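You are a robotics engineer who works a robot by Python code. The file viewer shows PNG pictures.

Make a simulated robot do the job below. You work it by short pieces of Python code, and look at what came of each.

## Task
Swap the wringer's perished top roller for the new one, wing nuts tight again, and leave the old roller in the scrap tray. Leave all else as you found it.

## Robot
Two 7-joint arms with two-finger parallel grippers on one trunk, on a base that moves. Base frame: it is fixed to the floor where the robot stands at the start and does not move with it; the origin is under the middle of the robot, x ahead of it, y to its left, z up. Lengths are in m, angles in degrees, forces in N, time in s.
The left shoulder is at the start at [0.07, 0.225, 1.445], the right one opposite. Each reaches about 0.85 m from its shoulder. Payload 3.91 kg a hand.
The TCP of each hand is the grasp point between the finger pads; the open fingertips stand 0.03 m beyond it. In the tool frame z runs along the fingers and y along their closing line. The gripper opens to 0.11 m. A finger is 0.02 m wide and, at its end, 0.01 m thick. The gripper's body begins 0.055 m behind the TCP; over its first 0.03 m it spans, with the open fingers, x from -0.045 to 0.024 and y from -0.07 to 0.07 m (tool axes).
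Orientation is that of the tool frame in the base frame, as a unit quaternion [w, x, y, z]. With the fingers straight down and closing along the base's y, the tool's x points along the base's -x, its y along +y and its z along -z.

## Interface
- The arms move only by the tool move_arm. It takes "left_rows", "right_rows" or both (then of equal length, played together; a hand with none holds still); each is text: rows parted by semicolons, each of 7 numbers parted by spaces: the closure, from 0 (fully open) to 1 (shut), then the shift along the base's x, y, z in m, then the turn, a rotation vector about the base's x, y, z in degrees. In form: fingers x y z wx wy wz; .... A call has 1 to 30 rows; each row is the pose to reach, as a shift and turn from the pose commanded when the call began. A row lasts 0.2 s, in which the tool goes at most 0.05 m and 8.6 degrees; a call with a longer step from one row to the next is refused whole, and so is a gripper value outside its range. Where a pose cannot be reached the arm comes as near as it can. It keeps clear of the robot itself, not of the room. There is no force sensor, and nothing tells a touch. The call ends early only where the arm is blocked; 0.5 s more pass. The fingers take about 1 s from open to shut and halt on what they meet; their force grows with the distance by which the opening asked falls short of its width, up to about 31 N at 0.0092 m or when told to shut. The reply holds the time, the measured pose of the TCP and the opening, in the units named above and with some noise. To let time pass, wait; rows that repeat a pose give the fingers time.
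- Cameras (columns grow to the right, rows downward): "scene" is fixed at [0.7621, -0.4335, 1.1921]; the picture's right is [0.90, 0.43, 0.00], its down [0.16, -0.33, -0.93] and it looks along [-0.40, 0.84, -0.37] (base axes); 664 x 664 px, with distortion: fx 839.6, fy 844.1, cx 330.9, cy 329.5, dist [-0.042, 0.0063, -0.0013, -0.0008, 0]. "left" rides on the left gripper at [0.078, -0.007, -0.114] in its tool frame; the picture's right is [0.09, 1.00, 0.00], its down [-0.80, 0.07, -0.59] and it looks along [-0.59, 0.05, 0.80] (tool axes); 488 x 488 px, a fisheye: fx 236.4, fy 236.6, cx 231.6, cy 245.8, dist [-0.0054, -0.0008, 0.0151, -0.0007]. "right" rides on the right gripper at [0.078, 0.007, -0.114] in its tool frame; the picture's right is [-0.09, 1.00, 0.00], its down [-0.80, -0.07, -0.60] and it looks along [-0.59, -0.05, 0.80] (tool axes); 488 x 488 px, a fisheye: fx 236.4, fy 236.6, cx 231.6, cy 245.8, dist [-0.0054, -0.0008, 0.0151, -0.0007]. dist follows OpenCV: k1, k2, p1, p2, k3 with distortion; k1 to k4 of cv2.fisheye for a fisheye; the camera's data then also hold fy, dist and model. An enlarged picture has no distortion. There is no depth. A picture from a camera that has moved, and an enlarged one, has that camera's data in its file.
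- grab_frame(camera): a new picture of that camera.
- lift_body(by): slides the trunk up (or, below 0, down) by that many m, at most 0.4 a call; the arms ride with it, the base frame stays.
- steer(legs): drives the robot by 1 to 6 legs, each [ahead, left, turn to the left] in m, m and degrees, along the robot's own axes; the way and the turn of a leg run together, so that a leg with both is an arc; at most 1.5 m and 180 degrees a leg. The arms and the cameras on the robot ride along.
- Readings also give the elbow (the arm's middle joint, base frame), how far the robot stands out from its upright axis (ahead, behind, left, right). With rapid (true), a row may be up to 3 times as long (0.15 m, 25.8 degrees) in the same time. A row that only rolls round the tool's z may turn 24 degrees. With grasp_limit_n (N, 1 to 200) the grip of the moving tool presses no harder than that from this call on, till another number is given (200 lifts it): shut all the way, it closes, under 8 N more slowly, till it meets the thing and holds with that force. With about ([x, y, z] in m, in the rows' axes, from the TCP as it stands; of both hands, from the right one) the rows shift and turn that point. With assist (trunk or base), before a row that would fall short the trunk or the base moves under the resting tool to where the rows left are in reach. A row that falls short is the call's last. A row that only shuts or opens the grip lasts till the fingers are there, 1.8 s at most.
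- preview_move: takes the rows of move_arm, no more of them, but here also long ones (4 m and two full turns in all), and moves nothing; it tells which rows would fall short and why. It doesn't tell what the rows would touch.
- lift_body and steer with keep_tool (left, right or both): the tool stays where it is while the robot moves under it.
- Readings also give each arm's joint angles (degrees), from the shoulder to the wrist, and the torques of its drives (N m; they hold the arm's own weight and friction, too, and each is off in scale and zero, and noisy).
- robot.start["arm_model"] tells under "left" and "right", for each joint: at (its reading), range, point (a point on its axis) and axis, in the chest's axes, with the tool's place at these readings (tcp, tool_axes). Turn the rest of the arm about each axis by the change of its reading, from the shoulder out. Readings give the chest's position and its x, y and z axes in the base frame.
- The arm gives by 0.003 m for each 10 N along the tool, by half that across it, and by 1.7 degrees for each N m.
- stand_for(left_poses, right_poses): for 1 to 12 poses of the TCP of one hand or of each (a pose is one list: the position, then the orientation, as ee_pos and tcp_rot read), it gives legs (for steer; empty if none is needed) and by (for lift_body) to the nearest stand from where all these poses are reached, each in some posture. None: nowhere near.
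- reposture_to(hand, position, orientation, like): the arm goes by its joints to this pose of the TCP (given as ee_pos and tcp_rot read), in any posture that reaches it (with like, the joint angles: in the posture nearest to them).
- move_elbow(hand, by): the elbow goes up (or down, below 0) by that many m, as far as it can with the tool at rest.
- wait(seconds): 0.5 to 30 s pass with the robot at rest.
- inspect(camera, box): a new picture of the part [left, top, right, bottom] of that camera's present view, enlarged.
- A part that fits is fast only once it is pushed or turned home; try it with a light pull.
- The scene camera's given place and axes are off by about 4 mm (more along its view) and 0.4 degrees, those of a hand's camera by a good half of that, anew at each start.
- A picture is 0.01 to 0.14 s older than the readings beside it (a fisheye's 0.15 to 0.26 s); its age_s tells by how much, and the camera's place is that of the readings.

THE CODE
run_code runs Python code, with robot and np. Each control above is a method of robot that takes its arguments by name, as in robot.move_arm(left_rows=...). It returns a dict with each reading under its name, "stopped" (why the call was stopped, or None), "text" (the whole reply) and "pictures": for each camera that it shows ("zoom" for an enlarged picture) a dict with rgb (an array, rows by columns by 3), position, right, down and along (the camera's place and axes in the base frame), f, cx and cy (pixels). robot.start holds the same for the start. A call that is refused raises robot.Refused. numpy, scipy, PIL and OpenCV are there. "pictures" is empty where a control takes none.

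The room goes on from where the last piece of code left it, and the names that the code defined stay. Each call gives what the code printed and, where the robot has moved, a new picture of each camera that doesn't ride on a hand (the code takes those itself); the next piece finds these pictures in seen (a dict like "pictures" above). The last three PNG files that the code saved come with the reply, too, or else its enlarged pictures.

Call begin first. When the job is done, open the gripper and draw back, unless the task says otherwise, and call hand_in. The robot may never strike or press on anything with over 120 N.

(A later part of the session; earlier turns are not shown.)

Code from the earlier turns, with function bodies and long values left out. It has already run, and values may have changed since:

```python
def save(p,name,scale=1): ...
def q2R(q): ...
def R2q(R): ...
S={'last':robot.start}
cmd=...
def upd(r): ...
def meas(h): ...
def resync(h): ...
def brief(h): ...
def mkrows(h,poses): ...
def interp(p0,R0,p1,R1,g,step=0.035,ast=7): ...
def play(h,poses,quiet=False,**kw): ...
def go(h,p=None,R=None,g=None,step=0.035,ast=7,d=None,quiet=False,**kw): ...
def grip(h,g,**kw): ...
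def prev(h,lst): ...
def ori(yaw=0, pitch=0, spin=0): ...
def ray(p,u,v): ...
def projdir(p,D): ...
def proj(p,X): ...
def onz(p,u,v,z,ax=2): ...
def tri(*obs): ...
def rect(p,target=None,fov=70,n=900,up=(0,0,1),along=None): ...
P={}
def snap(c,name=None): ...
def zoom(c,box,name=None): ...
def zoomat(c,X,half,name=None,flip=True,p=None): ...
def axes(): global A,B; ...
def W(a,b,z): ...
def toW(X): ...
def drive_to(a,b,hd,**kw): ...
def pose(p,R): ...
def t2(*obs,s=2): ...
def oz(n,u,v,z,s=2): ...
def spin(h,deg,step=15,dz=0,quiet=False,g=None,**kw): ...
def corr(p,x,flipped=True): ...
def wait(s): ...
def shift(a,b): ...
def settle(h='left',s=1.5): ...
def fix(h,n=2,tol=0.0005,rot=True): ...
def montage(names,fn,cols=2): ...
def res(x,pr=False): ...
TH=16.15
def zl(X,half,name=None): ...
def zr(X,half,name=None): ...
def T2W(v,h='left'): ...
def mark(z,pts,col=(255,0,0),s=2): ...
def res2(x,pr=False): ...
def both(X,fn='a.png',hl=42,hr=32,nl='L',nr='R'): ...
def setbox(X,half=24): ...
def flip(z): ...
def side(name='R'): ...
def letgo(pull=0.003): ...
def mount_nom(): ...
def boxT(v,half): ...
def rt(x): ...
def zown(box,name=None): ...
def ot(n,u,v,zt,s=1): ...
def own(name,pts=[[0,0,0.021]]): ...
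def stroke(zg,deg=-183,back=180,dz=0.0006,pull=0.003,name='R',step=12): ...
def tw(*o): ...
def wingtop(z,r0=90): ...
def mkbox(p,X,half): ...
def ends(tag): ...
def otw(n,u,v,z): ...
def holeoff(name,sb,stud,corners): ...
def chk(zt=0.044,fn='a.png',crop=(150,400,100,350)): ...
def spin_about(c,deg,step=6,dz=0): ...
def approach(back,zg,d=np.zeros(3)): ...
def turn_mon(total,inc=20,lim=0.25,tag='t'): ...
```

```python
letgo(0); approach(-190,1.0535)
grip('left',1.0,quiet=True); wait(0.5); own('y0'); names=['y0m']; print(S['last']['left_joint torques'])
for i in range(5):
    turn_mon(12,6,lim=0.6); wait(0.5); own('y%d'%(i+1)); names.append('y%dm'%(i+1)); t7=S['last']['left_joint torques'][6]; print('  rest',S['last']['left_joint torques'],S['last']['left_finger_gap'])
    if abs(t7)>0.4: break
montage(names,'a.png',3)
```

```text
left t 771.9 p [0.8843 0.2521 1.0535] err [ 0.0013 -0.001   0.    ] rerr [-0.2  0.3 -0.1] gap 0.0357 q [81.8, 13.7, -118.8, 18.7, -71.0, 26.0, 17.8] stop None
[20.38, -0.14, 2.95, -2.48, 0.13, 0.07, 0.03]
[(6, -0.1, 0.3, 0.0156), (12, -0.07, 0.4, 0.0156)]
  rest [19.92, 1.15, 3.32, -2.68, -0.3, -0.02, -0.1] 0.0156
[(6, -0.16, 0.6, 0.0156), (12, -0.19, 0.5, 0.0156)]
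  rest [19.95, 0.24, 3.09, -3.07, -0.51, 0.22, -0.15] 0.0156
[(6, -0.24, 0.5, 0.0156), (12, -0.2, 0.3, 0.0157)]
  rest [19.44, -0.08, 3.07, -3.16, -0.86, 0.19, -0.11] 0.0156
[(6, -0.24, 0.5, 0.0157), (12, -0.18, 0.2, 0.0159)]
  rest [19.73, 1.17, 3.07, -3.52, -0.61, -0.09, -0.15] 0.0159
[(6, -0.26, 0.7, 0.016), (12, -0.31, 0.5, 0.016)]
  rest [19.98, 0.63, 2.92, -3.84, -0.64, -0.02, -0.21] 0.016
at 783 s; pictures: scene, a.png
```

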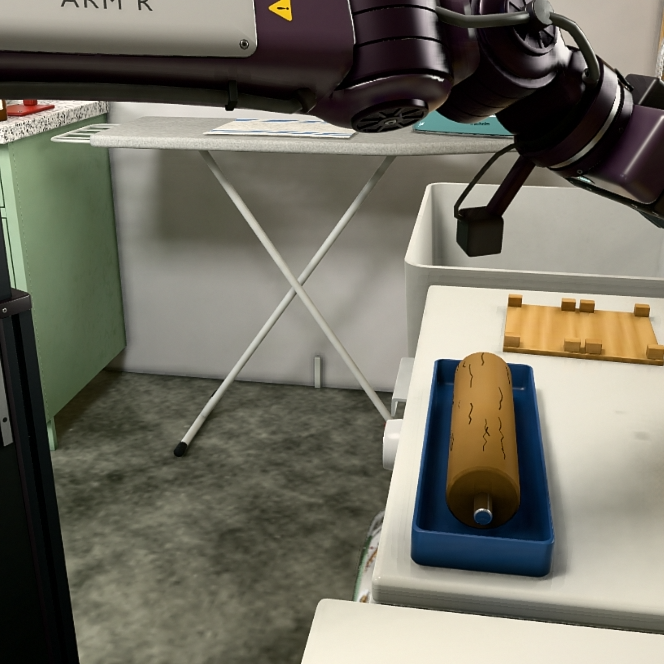

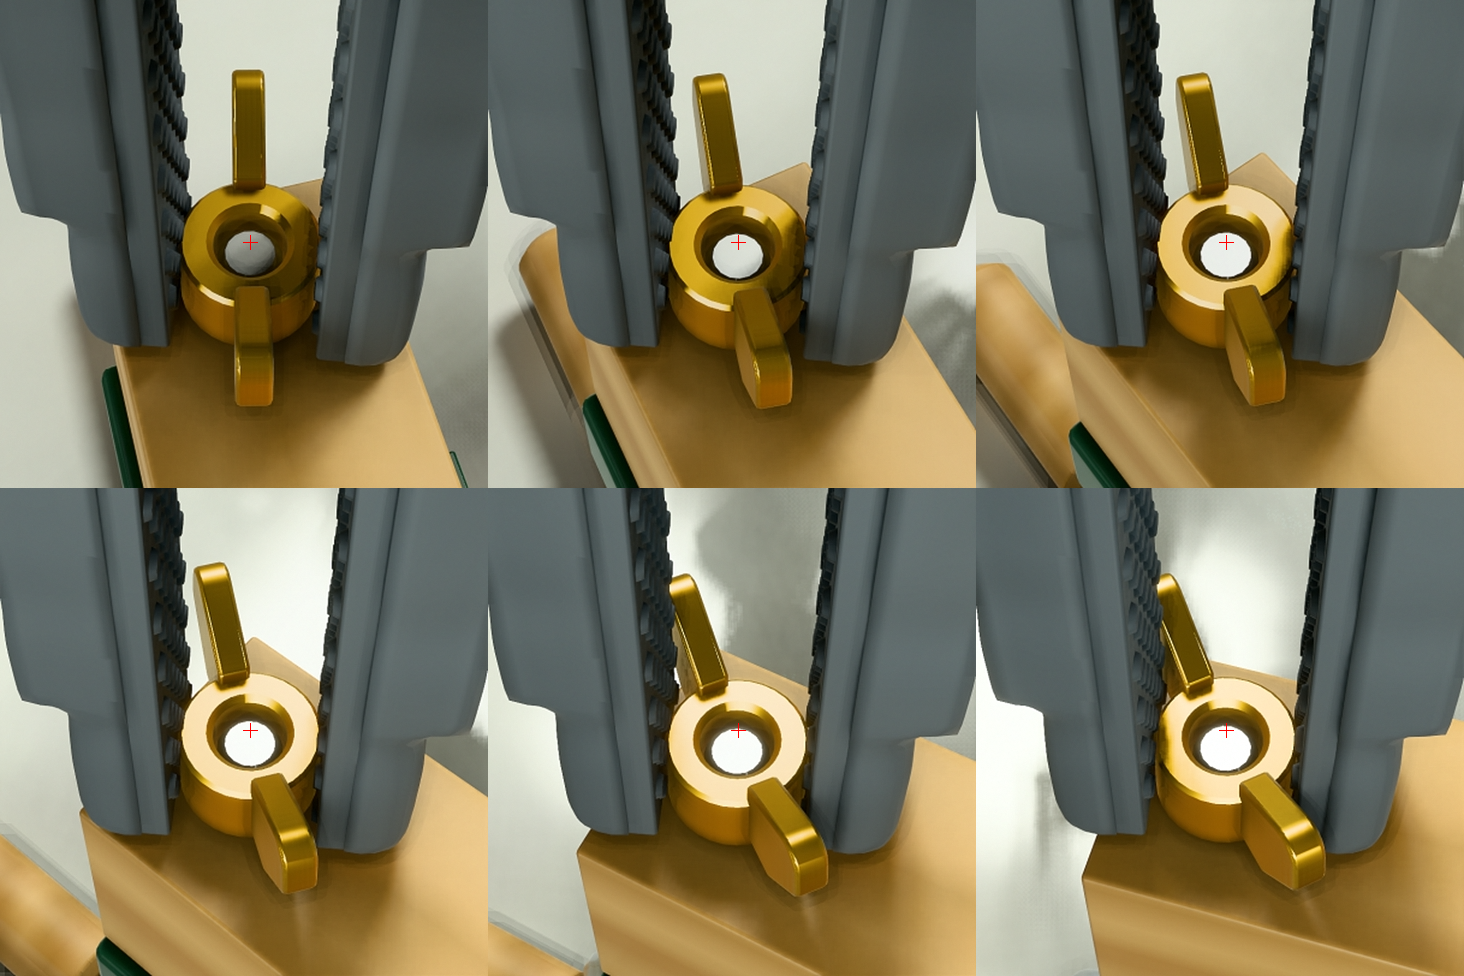

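```python
names=[]
for i in range(6):
    turn_mon(10,5,lim=0.8); wait(0.5); own('y%d'%i); names.append('y%dm'%i); t7=S['last']['left_joint torques'][6]; print('  rest',S['last']['left_joint torques'],S['last']['left_finger_gap'])
    if abs(t7)>0.55 or S['last']['left_finger_gap']>0.018: break
montage(names,'a.png',3)
```

```text
[(5, -0.25, 0.7, 0.016), (10, -0.31, 0.7, 0.016)]
  rest [19.37, 0.91, 2.34, -3.06, -1.15, 0.11, -0.24] 0.016
[(5, -0.27, 0.4, 0.016), (10, -0.35, 0.5, 0.016)]
  rest [19.58, 1.57, 2.78, -3.72, -0.7, 0.03, -0.26] 0.016
[(5, -0.34, 0.8, 0.016), (10, -0.34, 0.7, 0.016)]
  rest [19.83, 1.78, 2.46, -3.32, -0.75, -0.11, -0.25] 0.016
[(5, -0.34, 0.9, 0.016), (10, -0.4, 0.5, 0.0158)]
  rest [19.96, 0.36, 2.93, -3.67, -0.63, -0.25, -0.21] 0.0158
[(5, -0.45, 0.9, 0.0158), (10, -0.42, 0.9, 0.0158)]
  rest [19.7, 1.31, 3.17, -2.66, -1.07, 0.25, -0.31] 0.0158
[(5, -0.41, 0.7, 0.0158), (10, -0.49, 0.7, 0.0158)]
  rest [19.77, 0.6, 2.34, -4.01, -0.67, -0.04, -0.28] 0.0158
at 793 s; pictures: scene, a.png
```

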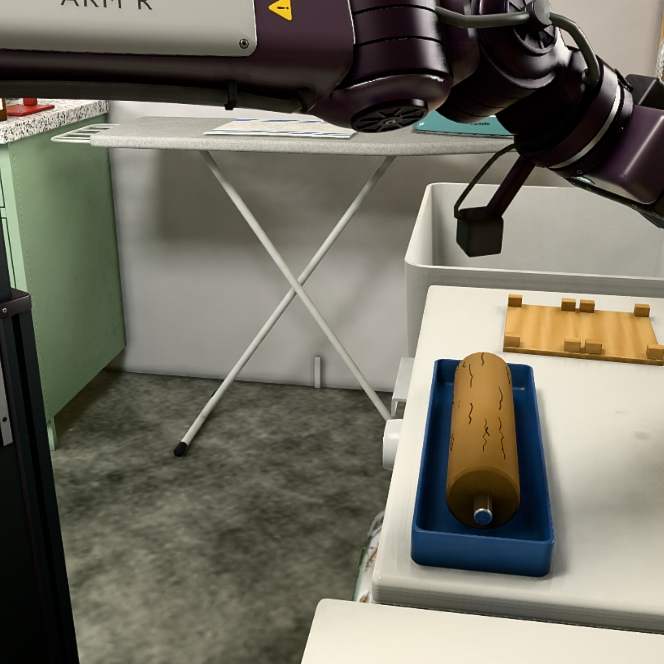

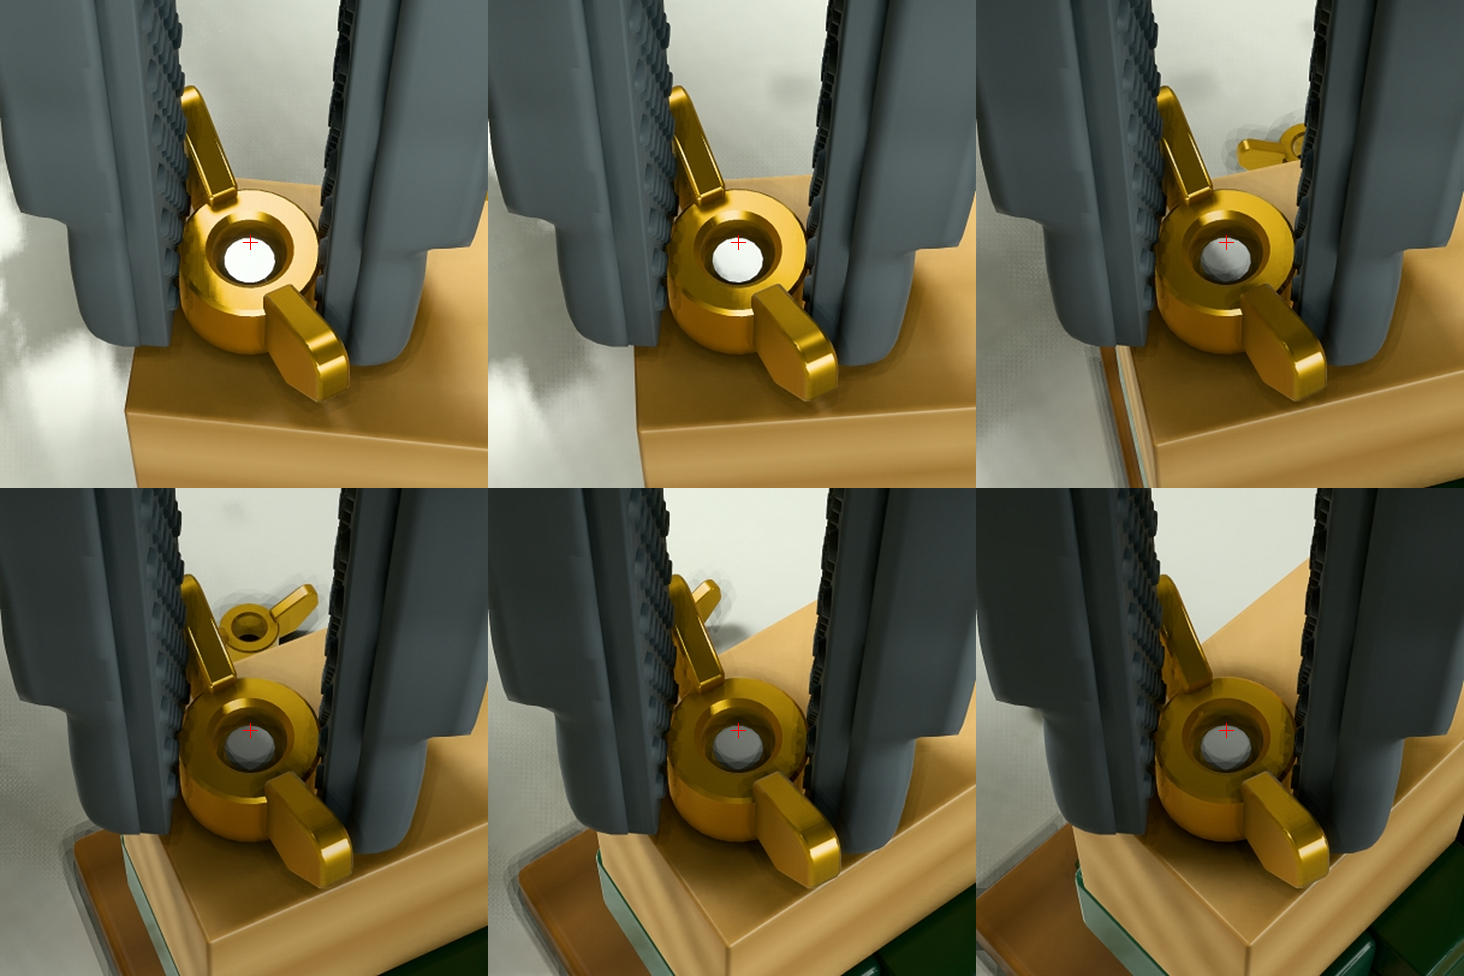

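```python
names=[]
for i in range(4):
    turn_mon(10,5,lim=0.75); wait(0.5); own('y%d'%i); names.append('y%dm'%i); t7=S['last']['left_joint torques'][6]; print('  rest',S['last']['left_joint torques'],S['last']['left_finger_gap'],S['last']['left_joint angles'][6])
    if abs(t7)>0.55 or S['last']['left_finger_gap']>0.0172: break
side('x2')
montage(names+['x2'],'a.png',3)
```

```text
[(5, -0.45, 0.6, 0.0158), (10, -0.45, 1.3, 0.0158)]
  rest [19.97, 0.62, 2.76, -3.93, -0.59, 0.02, -0.35] 0.0158 -96.4
[(5, -0.51, 1.0, 0.0158), (10, -0.59, 1.1, 0.0159)]
  rest [19.82, -0.15, 3.14, -3.12, -0.82, 0.3, -0.37] 0.0159 -105.6
[(5, -0.62, 1.1, 0.0159), (10, -0.71, 0.9, 0.0159)]
  rest [19.13, 0.24, 3.9, -2.32, -0.67, 0.47, -0.52] 0.0159 -116.4
[(5, -0.69, 1.1, 0.0159), (10, -0.82, 1.3, 0.016)]
  rest [19.3, -0.38, 2.98, -2.83, -0.96, 0.37, -0.5] 0.016 -126.9
at 799 s; pictures: scene, a.png
```

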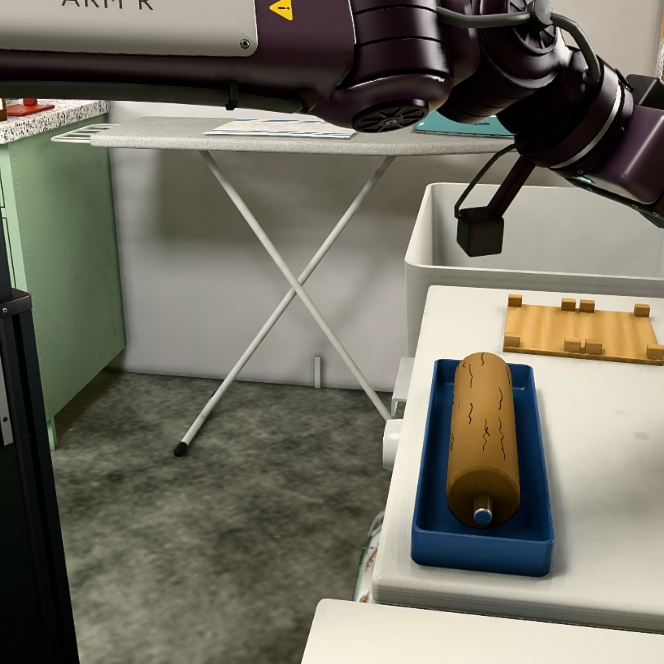

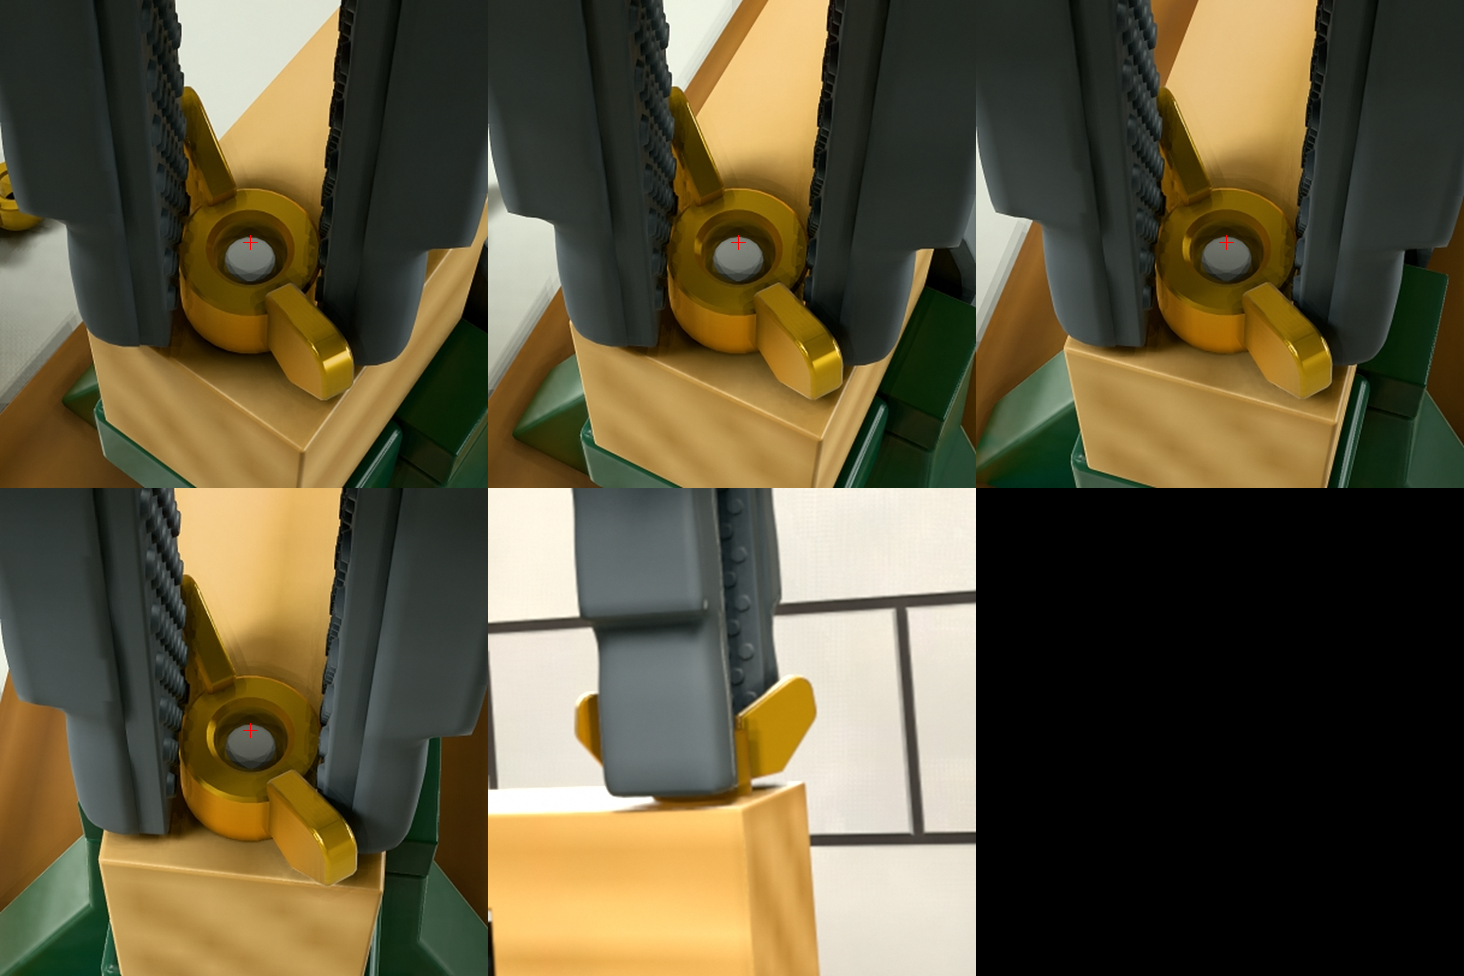

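```python
spin('left',-1.5,quiet=True); grip('left',0.8,quiet=True); grip('left',0.6,quiet=True); wait(0.5); own('z0')
go('left',d=[0,0,0.04],step=0.012,quiet=True); wait(0.8); side('z1')
def spin_to(target_deg):
    # current spin from the commanded pose, unwrapped into 0..360
    cur=(ori(TH,0,0).inv()*cmd['left']['R']).as_euler('zyx',degrees=True)[0]%360
    return spin('left',target_deg-cur,step=22)
spin_to(90); grip('left',0.68,quiet=True)
go('right',W(-0.2,-0.40,1.05),ori(TH+60,45))
go('left',W(-0.12,-0.08,1.085),ori(TH,0,90),step=0.03,quiet=True)
go('left',W(-0.12,-0.08,0.91),step=0.02,quiet=True)
go('left',W(-0.12,-0.08,0.8825),step=0.005); wait(1.2); own('m1',[[0,0,0.0215]])
setbox(W(-0.12,-0.08,0.862),20); side('m2')
montage(['z0m','z1','m1m','m2'],'a.png',2)
```

```text
left t 807.6 p [0.883  0.2518 1.0942] err [-0.     -0.0013  0.0007] rerr [-0.3  0.1  0.1] gap 0.0438 q [86.6, 19.6, -113.3, 29.0, -74.4, 19.8, 38.9] stop None
right t 810.3 p [ 0.7645 -0.056   1.0497] err [-0.0004 -0.0002 -0.0003] rerr [-0.   0.1  0.3] gap 0.1102 q [51.6, 18.9, -53.9, 55.5, -65.2, 1.1, 19.4] stop None
left t 816.4 p [0.7538 0.2732 0.8827] err [ 0.0011 -0.0006  0.0002] rerr [0.  0.4 0.3] gap 0.0352 q [67.2, 34.7, -113.9, 56.5, -48.9, 3.0, 53.1] stop None
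at 818 s; pictures: scene, a.png
```

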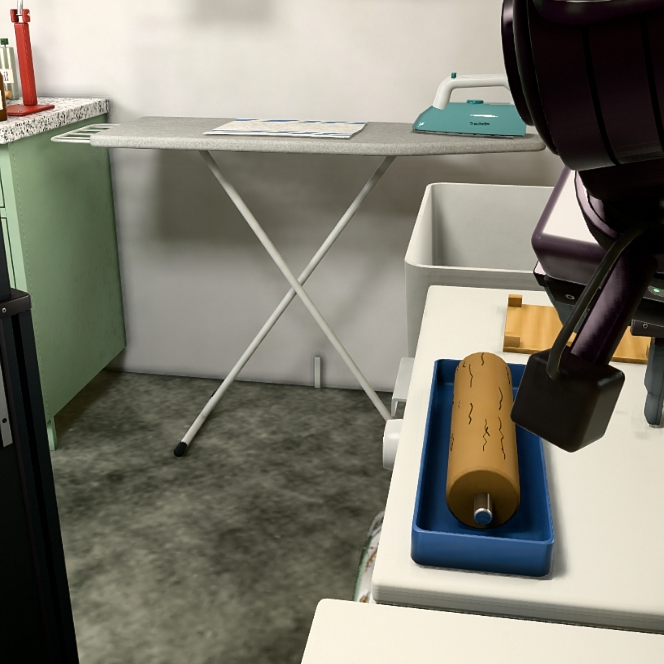

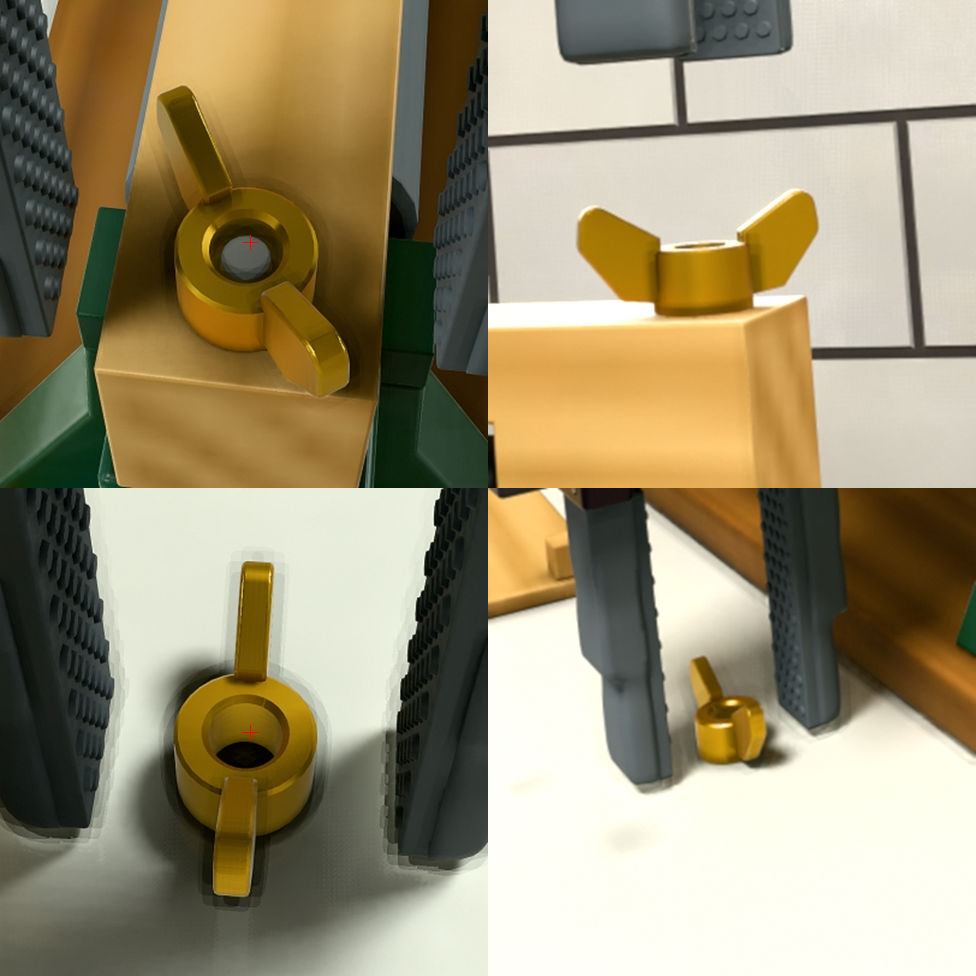

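```python
go('left',d=cmd['left']['R'].apply([0,0.0005,0]),quiet=True)
grip('left',1.0); wait(0.5)
go('left',d=[0,0,0.03],step=0.008,quiet=True)
go('left',W(-0.12,-0.08,1.095),step=0.03,quiet=True)
pL,RL=S['refL']
go('left',pL+[0,0,0.035],RL,step=0.025)
go('right',W(-0.2,-0.2,1.06),ori(TH+40,55),quiet=True)
go('right',W(-0.17,-0.06,1.06),ori(TH+47,57))
wait(1); setbox(W(0,0.137,1.035),20); side('m6'); zown(boxT([0,0,0.04],42),'m7')
montage(['b4','m7','m6'],'b.png',3)
go('left',pL+[0,0,0.012],step=0.008,quiet=True)
go('left',pL+[0,0,0.006],step=0.003,quiet=True); chk(crop=(170,370,120,320))
```

```text
left t 818.8 p [0.7528 0.2739 0.8825] err [-0.0004 -0.      0.    ] rerr [-0.1  0.4  0.2] gap 0.0159 q [67.2, 34.6, -113.9, 56.1, -49.0, 3.2, 52.9] stop None
left t 825.7 p [0.8061 0.5154 1.0944] err [-0.0013 -0.0001 -0.0008] rerr [ 0.   0.  -0.1] gap 0.0159 q [92.7, 54.0, -120.3, 45.6, -69.9, 20.4, 27.2] stop None
right t 829.0 p [0.6983 0.2817 1.06  ] err [-0.0008  0.0026  0.    ] rerr [-0.  -0.2  0.3] gap 0.1102 q [34.8, -10.1, -62.6, 62.3, -26.2, -21.9, 26.5] stop None
[-0.0002  0.137   1.0662] [15.19, 0.66, 5.25, -2.43, -0.11, -0.01, -0.08]
at 833 s; pictures: scene, b.png, a.png
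```

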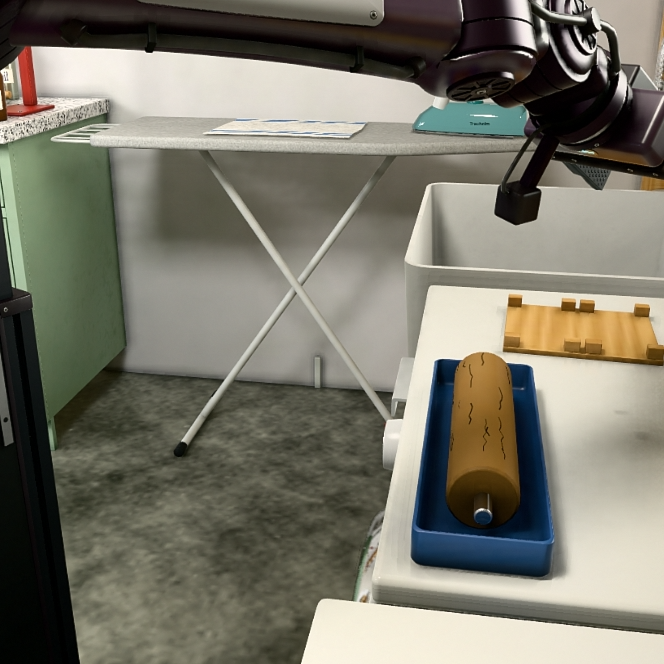

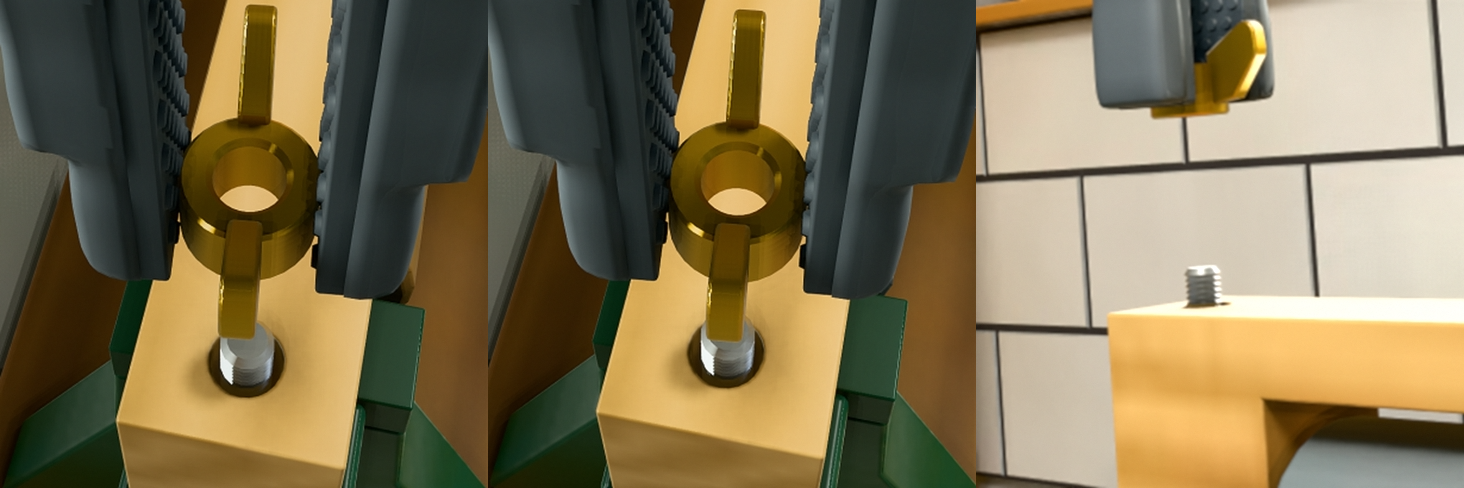

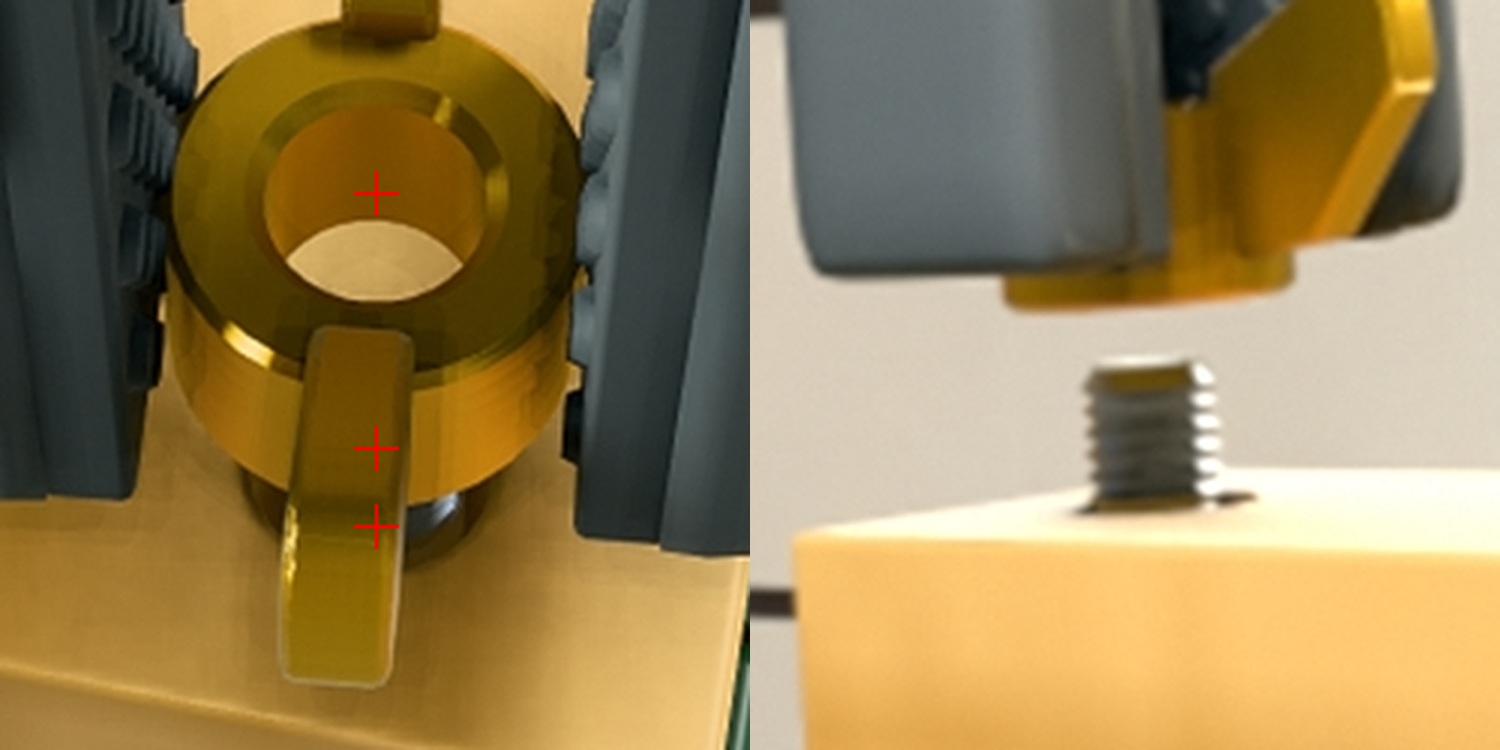

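```python
q=cmd['left']['p'].copy(); names=[]; hs=[]
for i,z in enumerate([1.0625,1.060,1.058,1.0568]):
    q[2]=z; go('left',q,step=0.001,quiet=True); wait(0.8); side('n%d'%i); names.append('n%d'%i); hs.append(wingtop(P['n%d'%i])); print(z,S['last']['left_ee_pos'],S['last']['left_joint torques'],hs[-1])
montage(names,'a.png')
```

```text
1.0625 [0.808, 0.5149, 1.0622] [15.05, 0.41, 4.82, -2.49, -0.09, -0.02, -0.04] 15.311650992247062
1.06 [0.8079, 0.5151, 1.0612] [15.33, 0.7, 5.11, -2.2, 0.0, 0.05, -0.04] 12.29300825026921
1.058 [0.8076, 0.5152, 1.0594] [13.74, -0.66, 5.54, -1.19, 0.23, 0.35, 0.04] 11.432479074882277
1.0568 [0.8076, 0.5152, 1.0594] [13.64, -1.08, 4.98, -1.52, 0.23, 0.34, 0.0] 11.440175938381316
at 840 s; pictures: scene, a.png
```

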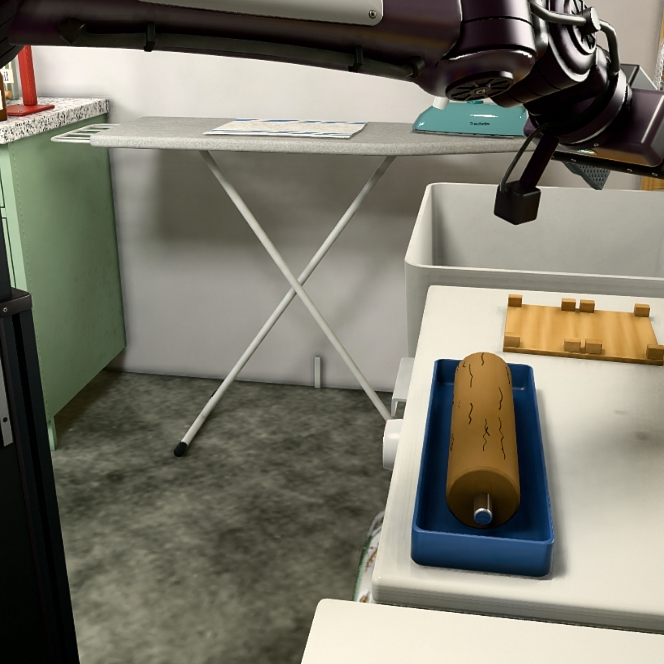

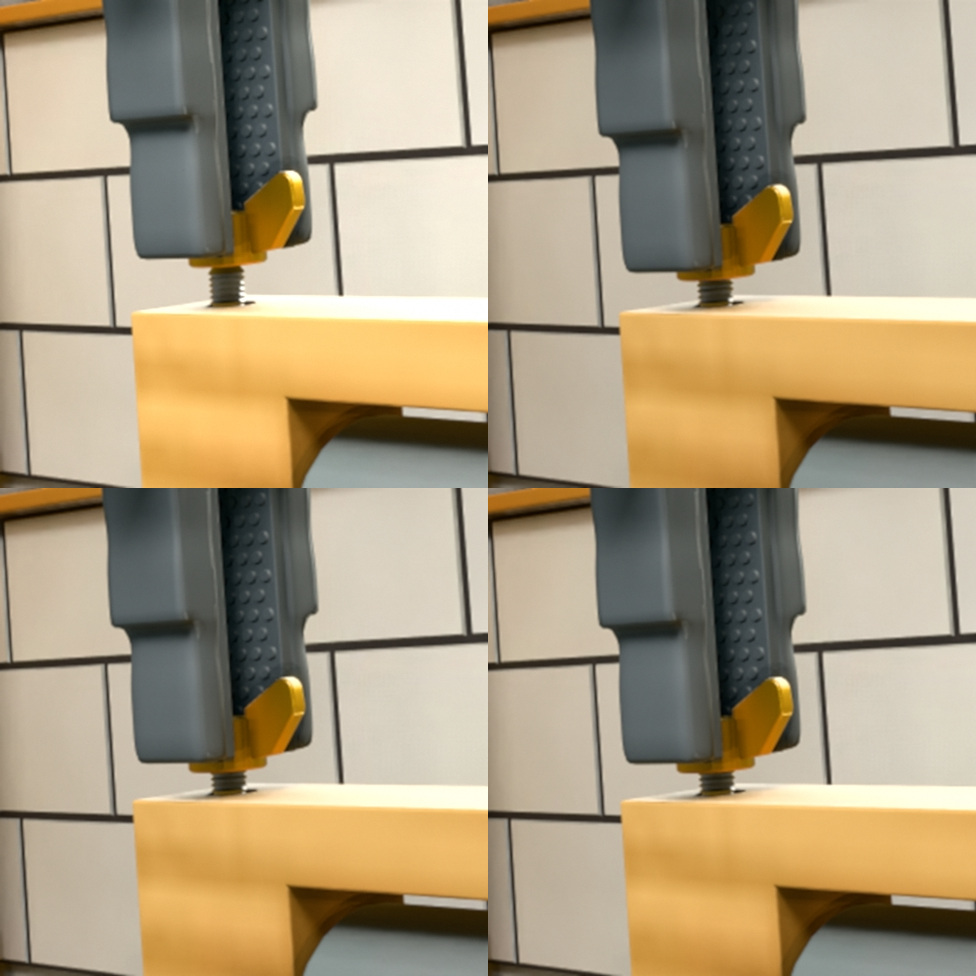

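```python
S['h0']=hs[-1]; print(S['last']['left_joint angles'])
spin('left',180,step=7); wait(0.5); side('o0'); own('o1'); print(wingtop(P['o0'])-S['h0'],S['last']['left_joint torques'])
q=cmd['left']['p'].copy()
go('left',[q[0],q[1],1.0625],step=0.002); wait(0.8); side('o2'); print(wingtop(P['o2'])-S['h0'],S['last']['left_joint torques'])
montage(['o1m','o0','o2'],'a.png',3)
```

```text
[86.7, 50.8, -119.7, 40.7, -65.8, 22.3, 27.6]
left t 845.5 p [0.8077 0.5154 1.0585] err [ 0.0003 -0.0001  0.0017] rerr [ 0.3 -0.2  0.2] gap 0.0159 q [90.8, 50.7, -129.4, 44.8, -60.5, 26.4, -146.3] stop None
-0.8698862067339359 [14.23, -1.72, 5.48, -1.9, 0.21, 0.42, -0.1]
left t 846.7 p [0.8078 0.5154 1.0585] err [ 0.0004 -0.0001 -0.004 ] rerr [0.1 0.1 0.1] gap 0.0159 q [91.4, 51.2, -129.4, 45.7, -60.8, 26.0, -146.4] stop None
-0.45268382709156896 [19.48, -1.01, 6.42, -5.46, 0.16, -0.14, -0.05]
at 848 s; pictures: scene, a.png
```

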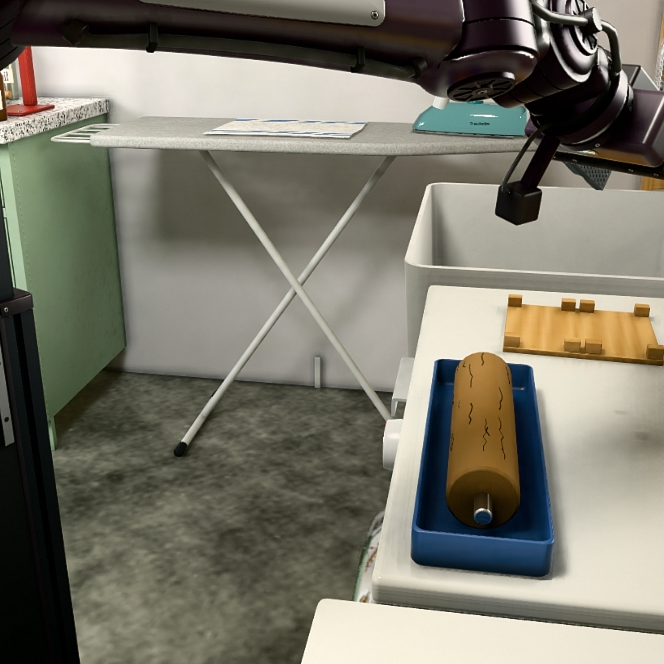

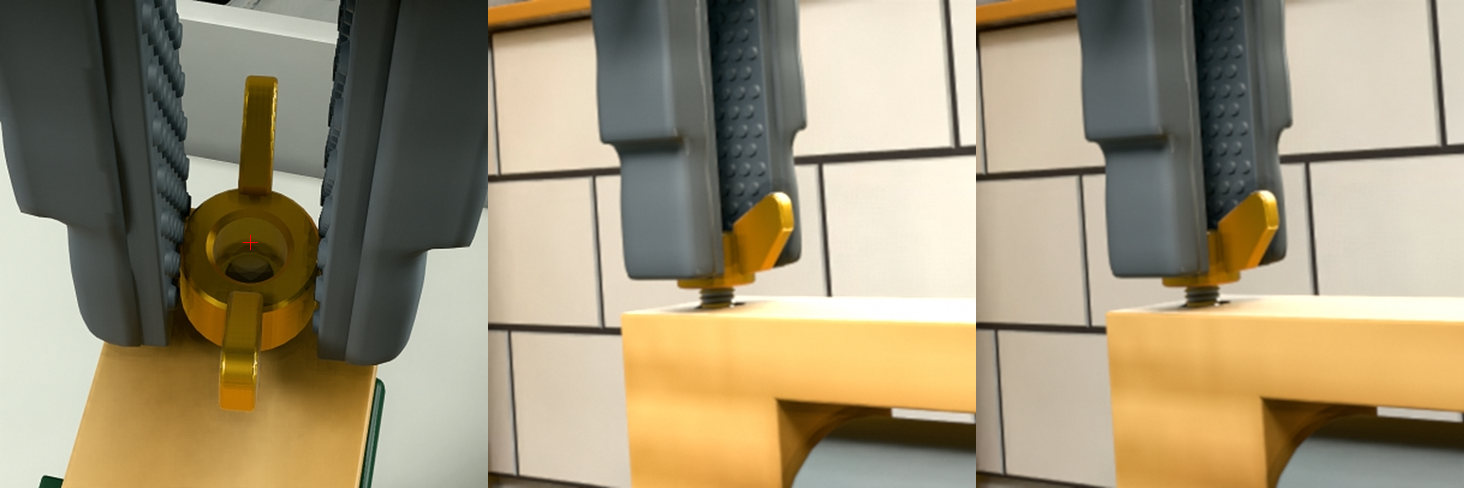

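```python
go('left',[q[0],q[1],1.0588],quiet=True); letgo(0)
hcur=0.0044; names=[]
for i in range(6):
    r=stroke(1.0532+hcur,deg=180,back=-181,dz=-0.0006,pull=0,name='s%d'%i); hcur-=0.000625; names+=['s%dom'%i,'s%dem'%i,'s%d'%i]
    if r is None: break
    letgo(0)
montage(names[:3]+names[-6:],'a.png',3)
```

```text
gap 0.016 0.016 h -1.09 pulled None tq [-0.21, 1.14, -0.1] z 1.0571 q7 -146.0
gap 0.016 0.016 h -1.52 pulled None tq [-0.17, 0.96, -0.03] z 1.0572 q7 -144.7
gap 0.016 0.0159 h -2.39 pulled None tq [-0.09, 0.8, -0.14] z 1.0564 q7 -145.1
gap 0.0159 0.0159 h -2.82 pulled None tq [0.47, 1.06, -0.13] z 1.0558 q7 -144.4
gap 0.0159 0.0159 h -3.68 pulled None tq [0.07, 0.88, -0.07] z 1.054 q7 -142.9
gap 0.0158 0.0158 h -4.33 pulled None tq [-0.12, 0.83, -0.05] z 1.0536 q7 -141.7
at 923 s; pictures: scene, a.png
```

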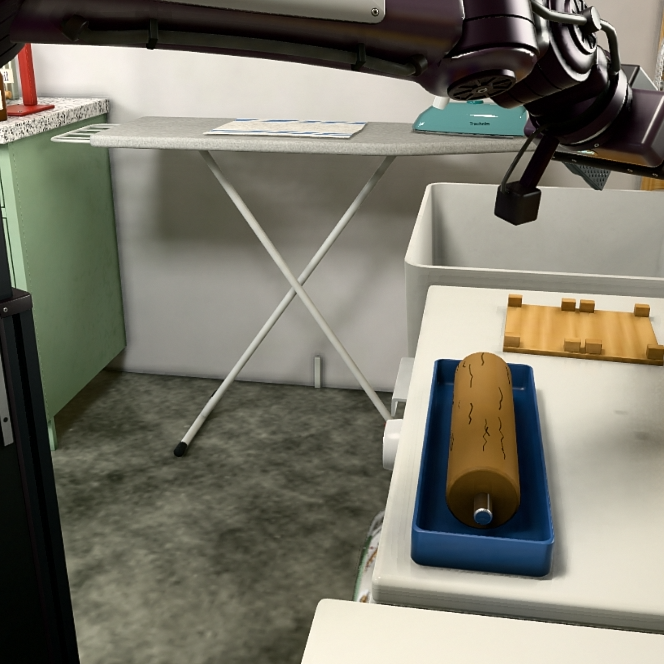

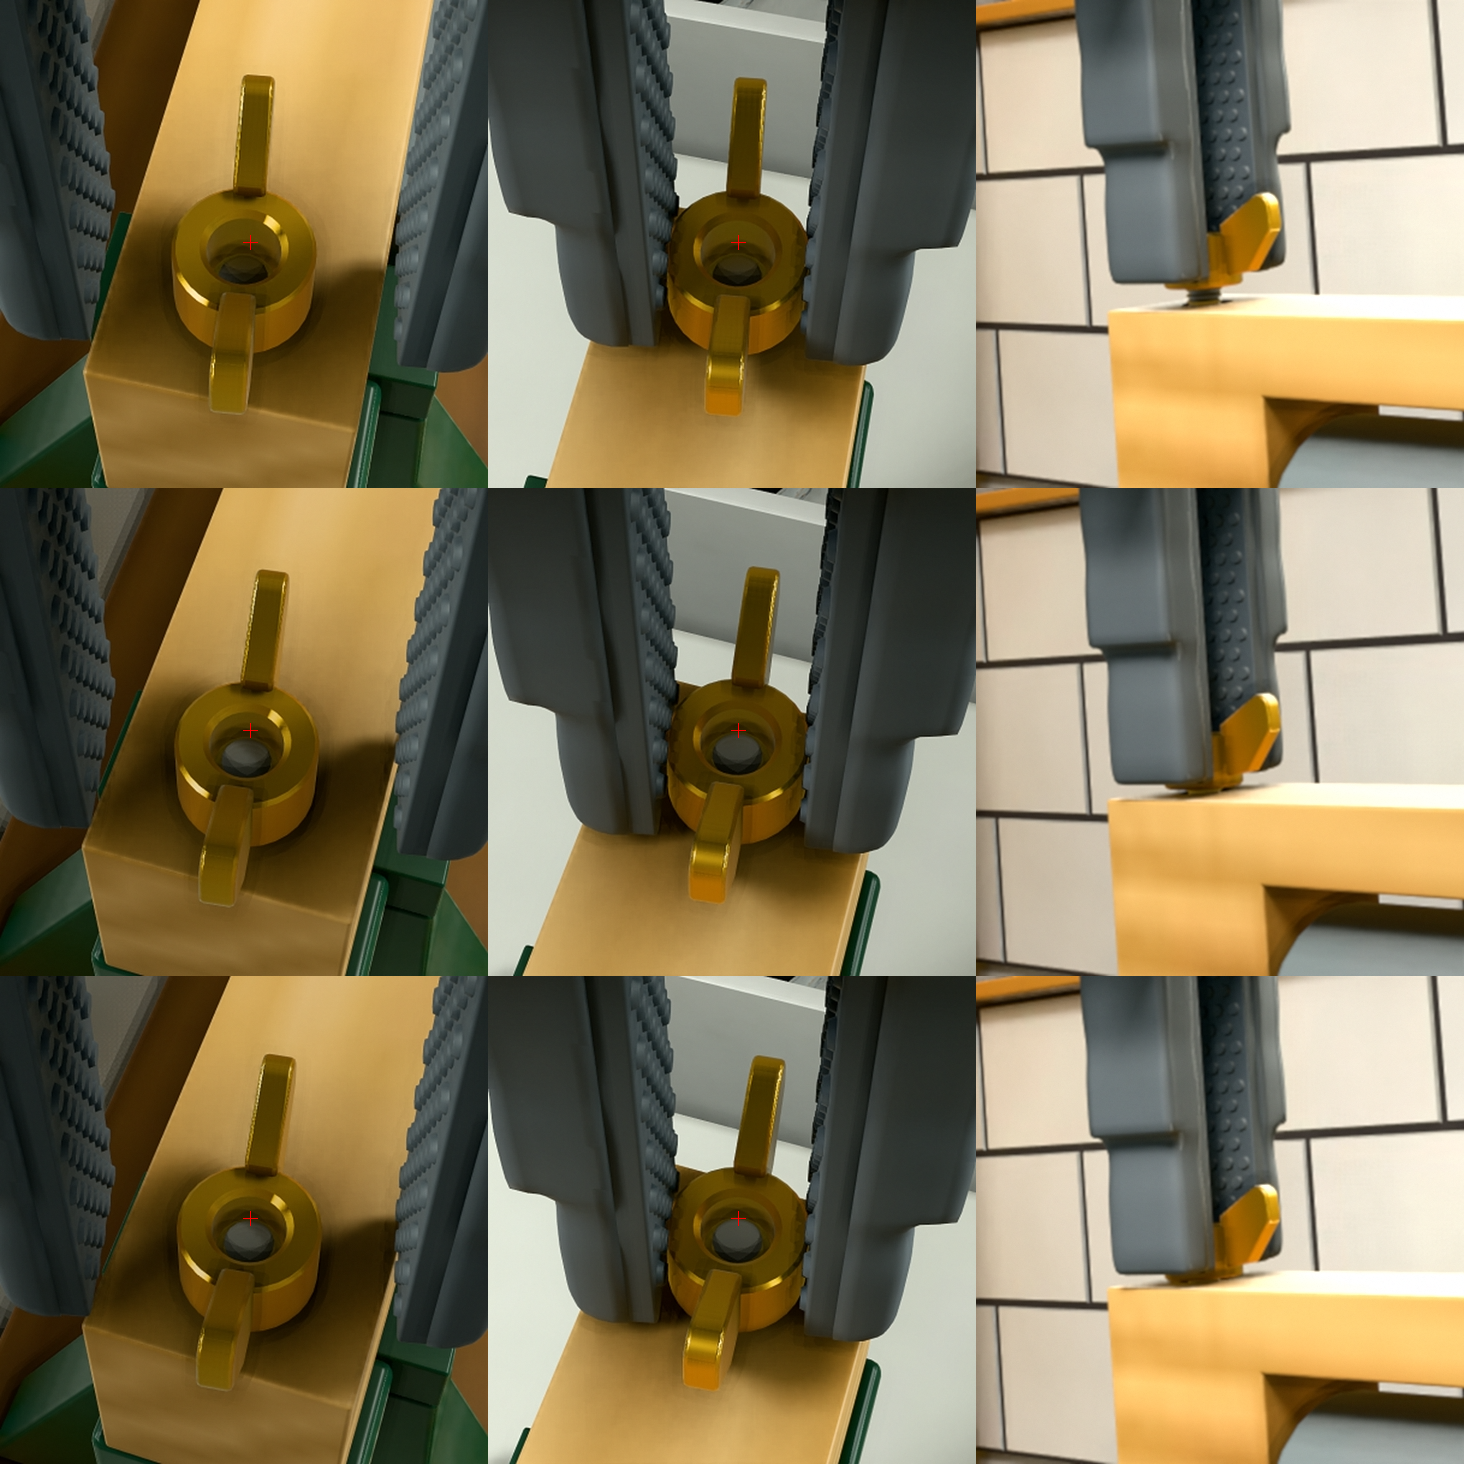

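```python
approach(-173,1.0535)
grip('left',1.0,quiet=True); done=turn_mon(180,15,lim=0.3); wait(0.5); own('x1'); side('x2'); print(wingtop(P['x2'])-S['h0']); brief('left')
montage(['apm','x1m','x2'],'a.png',3)
```

```text
left t 928.2 p [0.8092 0.515  1.0543] err [ 0.0018 -0.0005  0.0008] rerr [-0.4  0.2  0.4] gap 0.0348 q [77.4, 50.3, -96.9, 32.9, -73.9, 9.5, 16.1] stop None
[(15, -0.09, -0.0, 0.0157), (30, -0.08, -0.1, 0.0157), (45, 0.01, 0.1, 0.0157), (60, -0.09, 0.2, 0.0157), (75, -0.13, 0.2, 0.0157), (90, -0.12, 0.1, 0.0157), (105, -0.08, 0.0, 0.0157), (120, -0.07, 0.1, 0.0157), (135, -0.04, -0.1, 0.0157), (150, -0.09, 0.4, 0.0157), (165, -0.05, 0.0, 0.0157), (180, -0.17, 0.4, 0.0157)]
-4.975282405544609
left t 941.5 p [0.8076 0.5158 1.0528] err [ 0.0002  0.0003 -0.0007] rerr [ 0.1 -0.1 -0. ] gap 0.0156 q [90.1, 50.8, -128.8, 44.7, -60.3, 26.1, -147.4] stop None
at 942 s; pictures: scene, a.png
```

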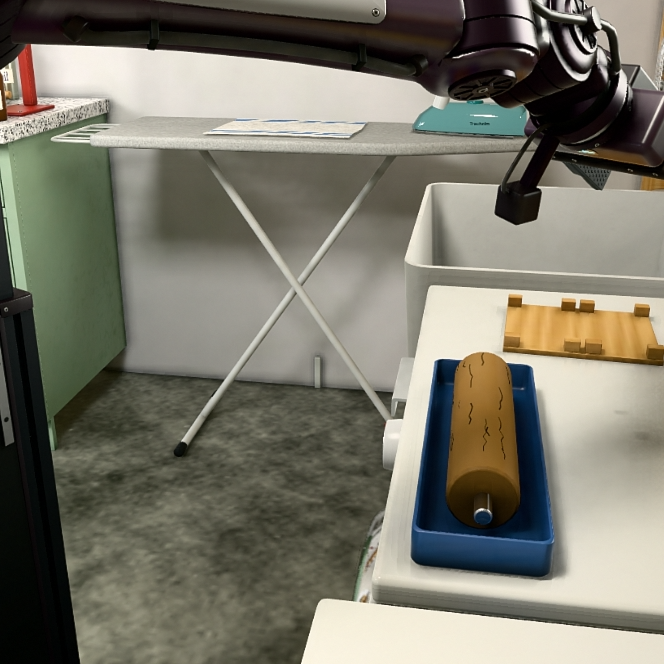

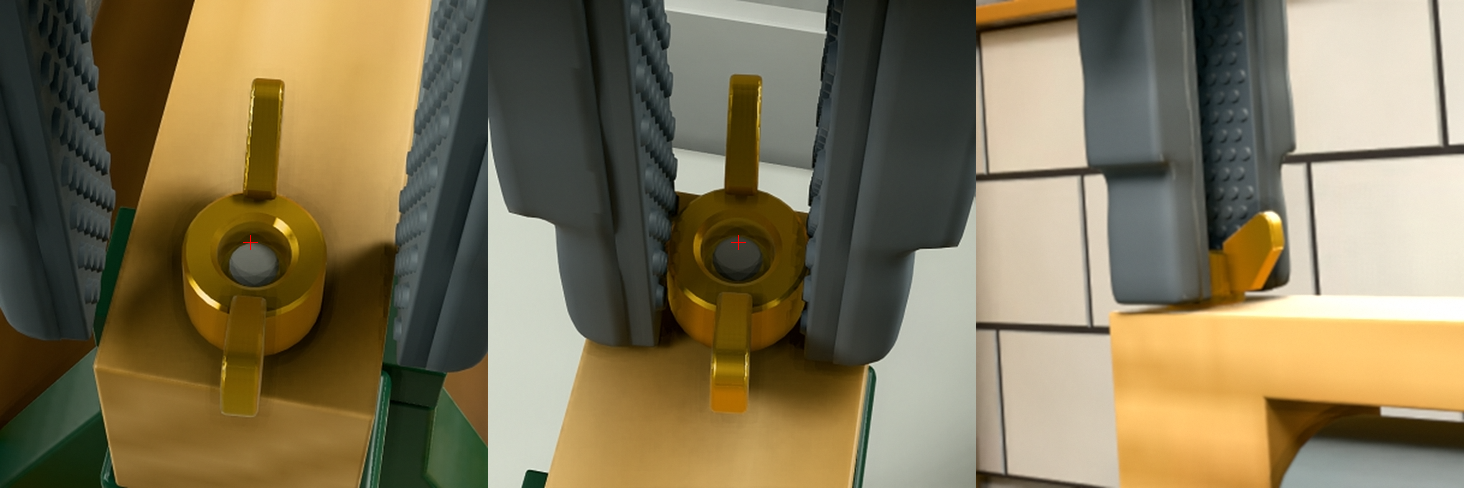

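```python
letgo(0); approach(-180,1.0535)
grip('left',1.0,quiet=True); names=['apm']; tot=0; k=0
while tot<185:
    tot+=turn_mon(20 if tot<120 else 10,5,lim=0.78); t7=S['last']['left_joint torques'][6]; q7=S['last']['left_joint angles'][6]
    if tot in (40,80,120,150): wait(0.5); own('y%d'%k); names.append('y%dm'%k); k+=1
    if abs(t7)>0.78 or S['last']['left_finger_gap']>0.0172 or q7<-160: break
wait(0.5); own('yl'); print(tot,q7,S['last']['left_joint torques'])
montage(names+['ylm'],'a.png',3)
```

```text
left t 949.9 p [0.8078 0.5148 1.0531] err [ 0.0004 -0.0007 -0.0004] rerr [-0.2  0.5 -0.2] gap 0.0348 q [78.4, 50.4, -98.6, 33.7, -74.0, 10.3, 16.4] stop None
[(5, -0.17, 0.2, 0.0158), (10, -0.14, 0.0, 0.0158), (15, -0.09, 0.4, 0.0158), (20, -0.14, 0.5, 0.0157)]
[(5, -0.1, 0.3, 0.0157), (10, -0.15, 0.5, 0.0157), (15, -0.16, 0.5, 0.0157), (20, -0.14, 0.7, 0.0157)]
[(5, -0.3, 0.5, 0.0158), (10, -0.18, 0.8, 0.0158), (15, -0.25, 0.6, 0.0157), (20, -0.23, 0.7, 0.0158)]
[(5, -0.28, 0.5, 0.0158), (10, -0.29, 0.5, 0.0158), (15, -0.34, 0.8, 0.0158), (20, -0.34, 0.8, 0.016)]
[(5, -0.34, 0.6, 0.016), (10, -0.34, 0.7, 0.0161), (15, -0.39, 0.8, 0.0161), (20, -0.37, 0.5, 0.0161)]
[(5, -0.42, 0.8, 0.0162), (10, -0.35, 0.8, 0.0162), (15, -0.53, 0.8, 0.0162), (20, -0.54, 0.7, 0.0162)]
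[(5, -0.5, 0.9, 0.0162), (10, -0.46, 0.9, 0.0162)]
[(5, -0.54, 1.1, 0.0161), (10, -0.34, 1.2, 0.0161)]
[(5, -0.61, 1.1, 0.0161), (10, -0.63, 1.3, 0.0161)]
[(5, -0.64, 1.4, 0.0161), (10, -0.58, 1.1, 0.0162)]
[(5, -0.65, 1.5, 0.0162), (10, -0.68, 1.1, 0.0162)]
[(5, -0.76, 1.6, 0.0162), (10, -0.68, 1.4, 0.0163)]
[(5, -0.78, 1.6, 0.0163), (10, -0.84, 1.4, 0.0163)]
190 -152.5 [16.22, -2.87, 6.49, -0.9, 0.66, 0.78, -0.66]
at 973 s; pictures: scene, a.png
```

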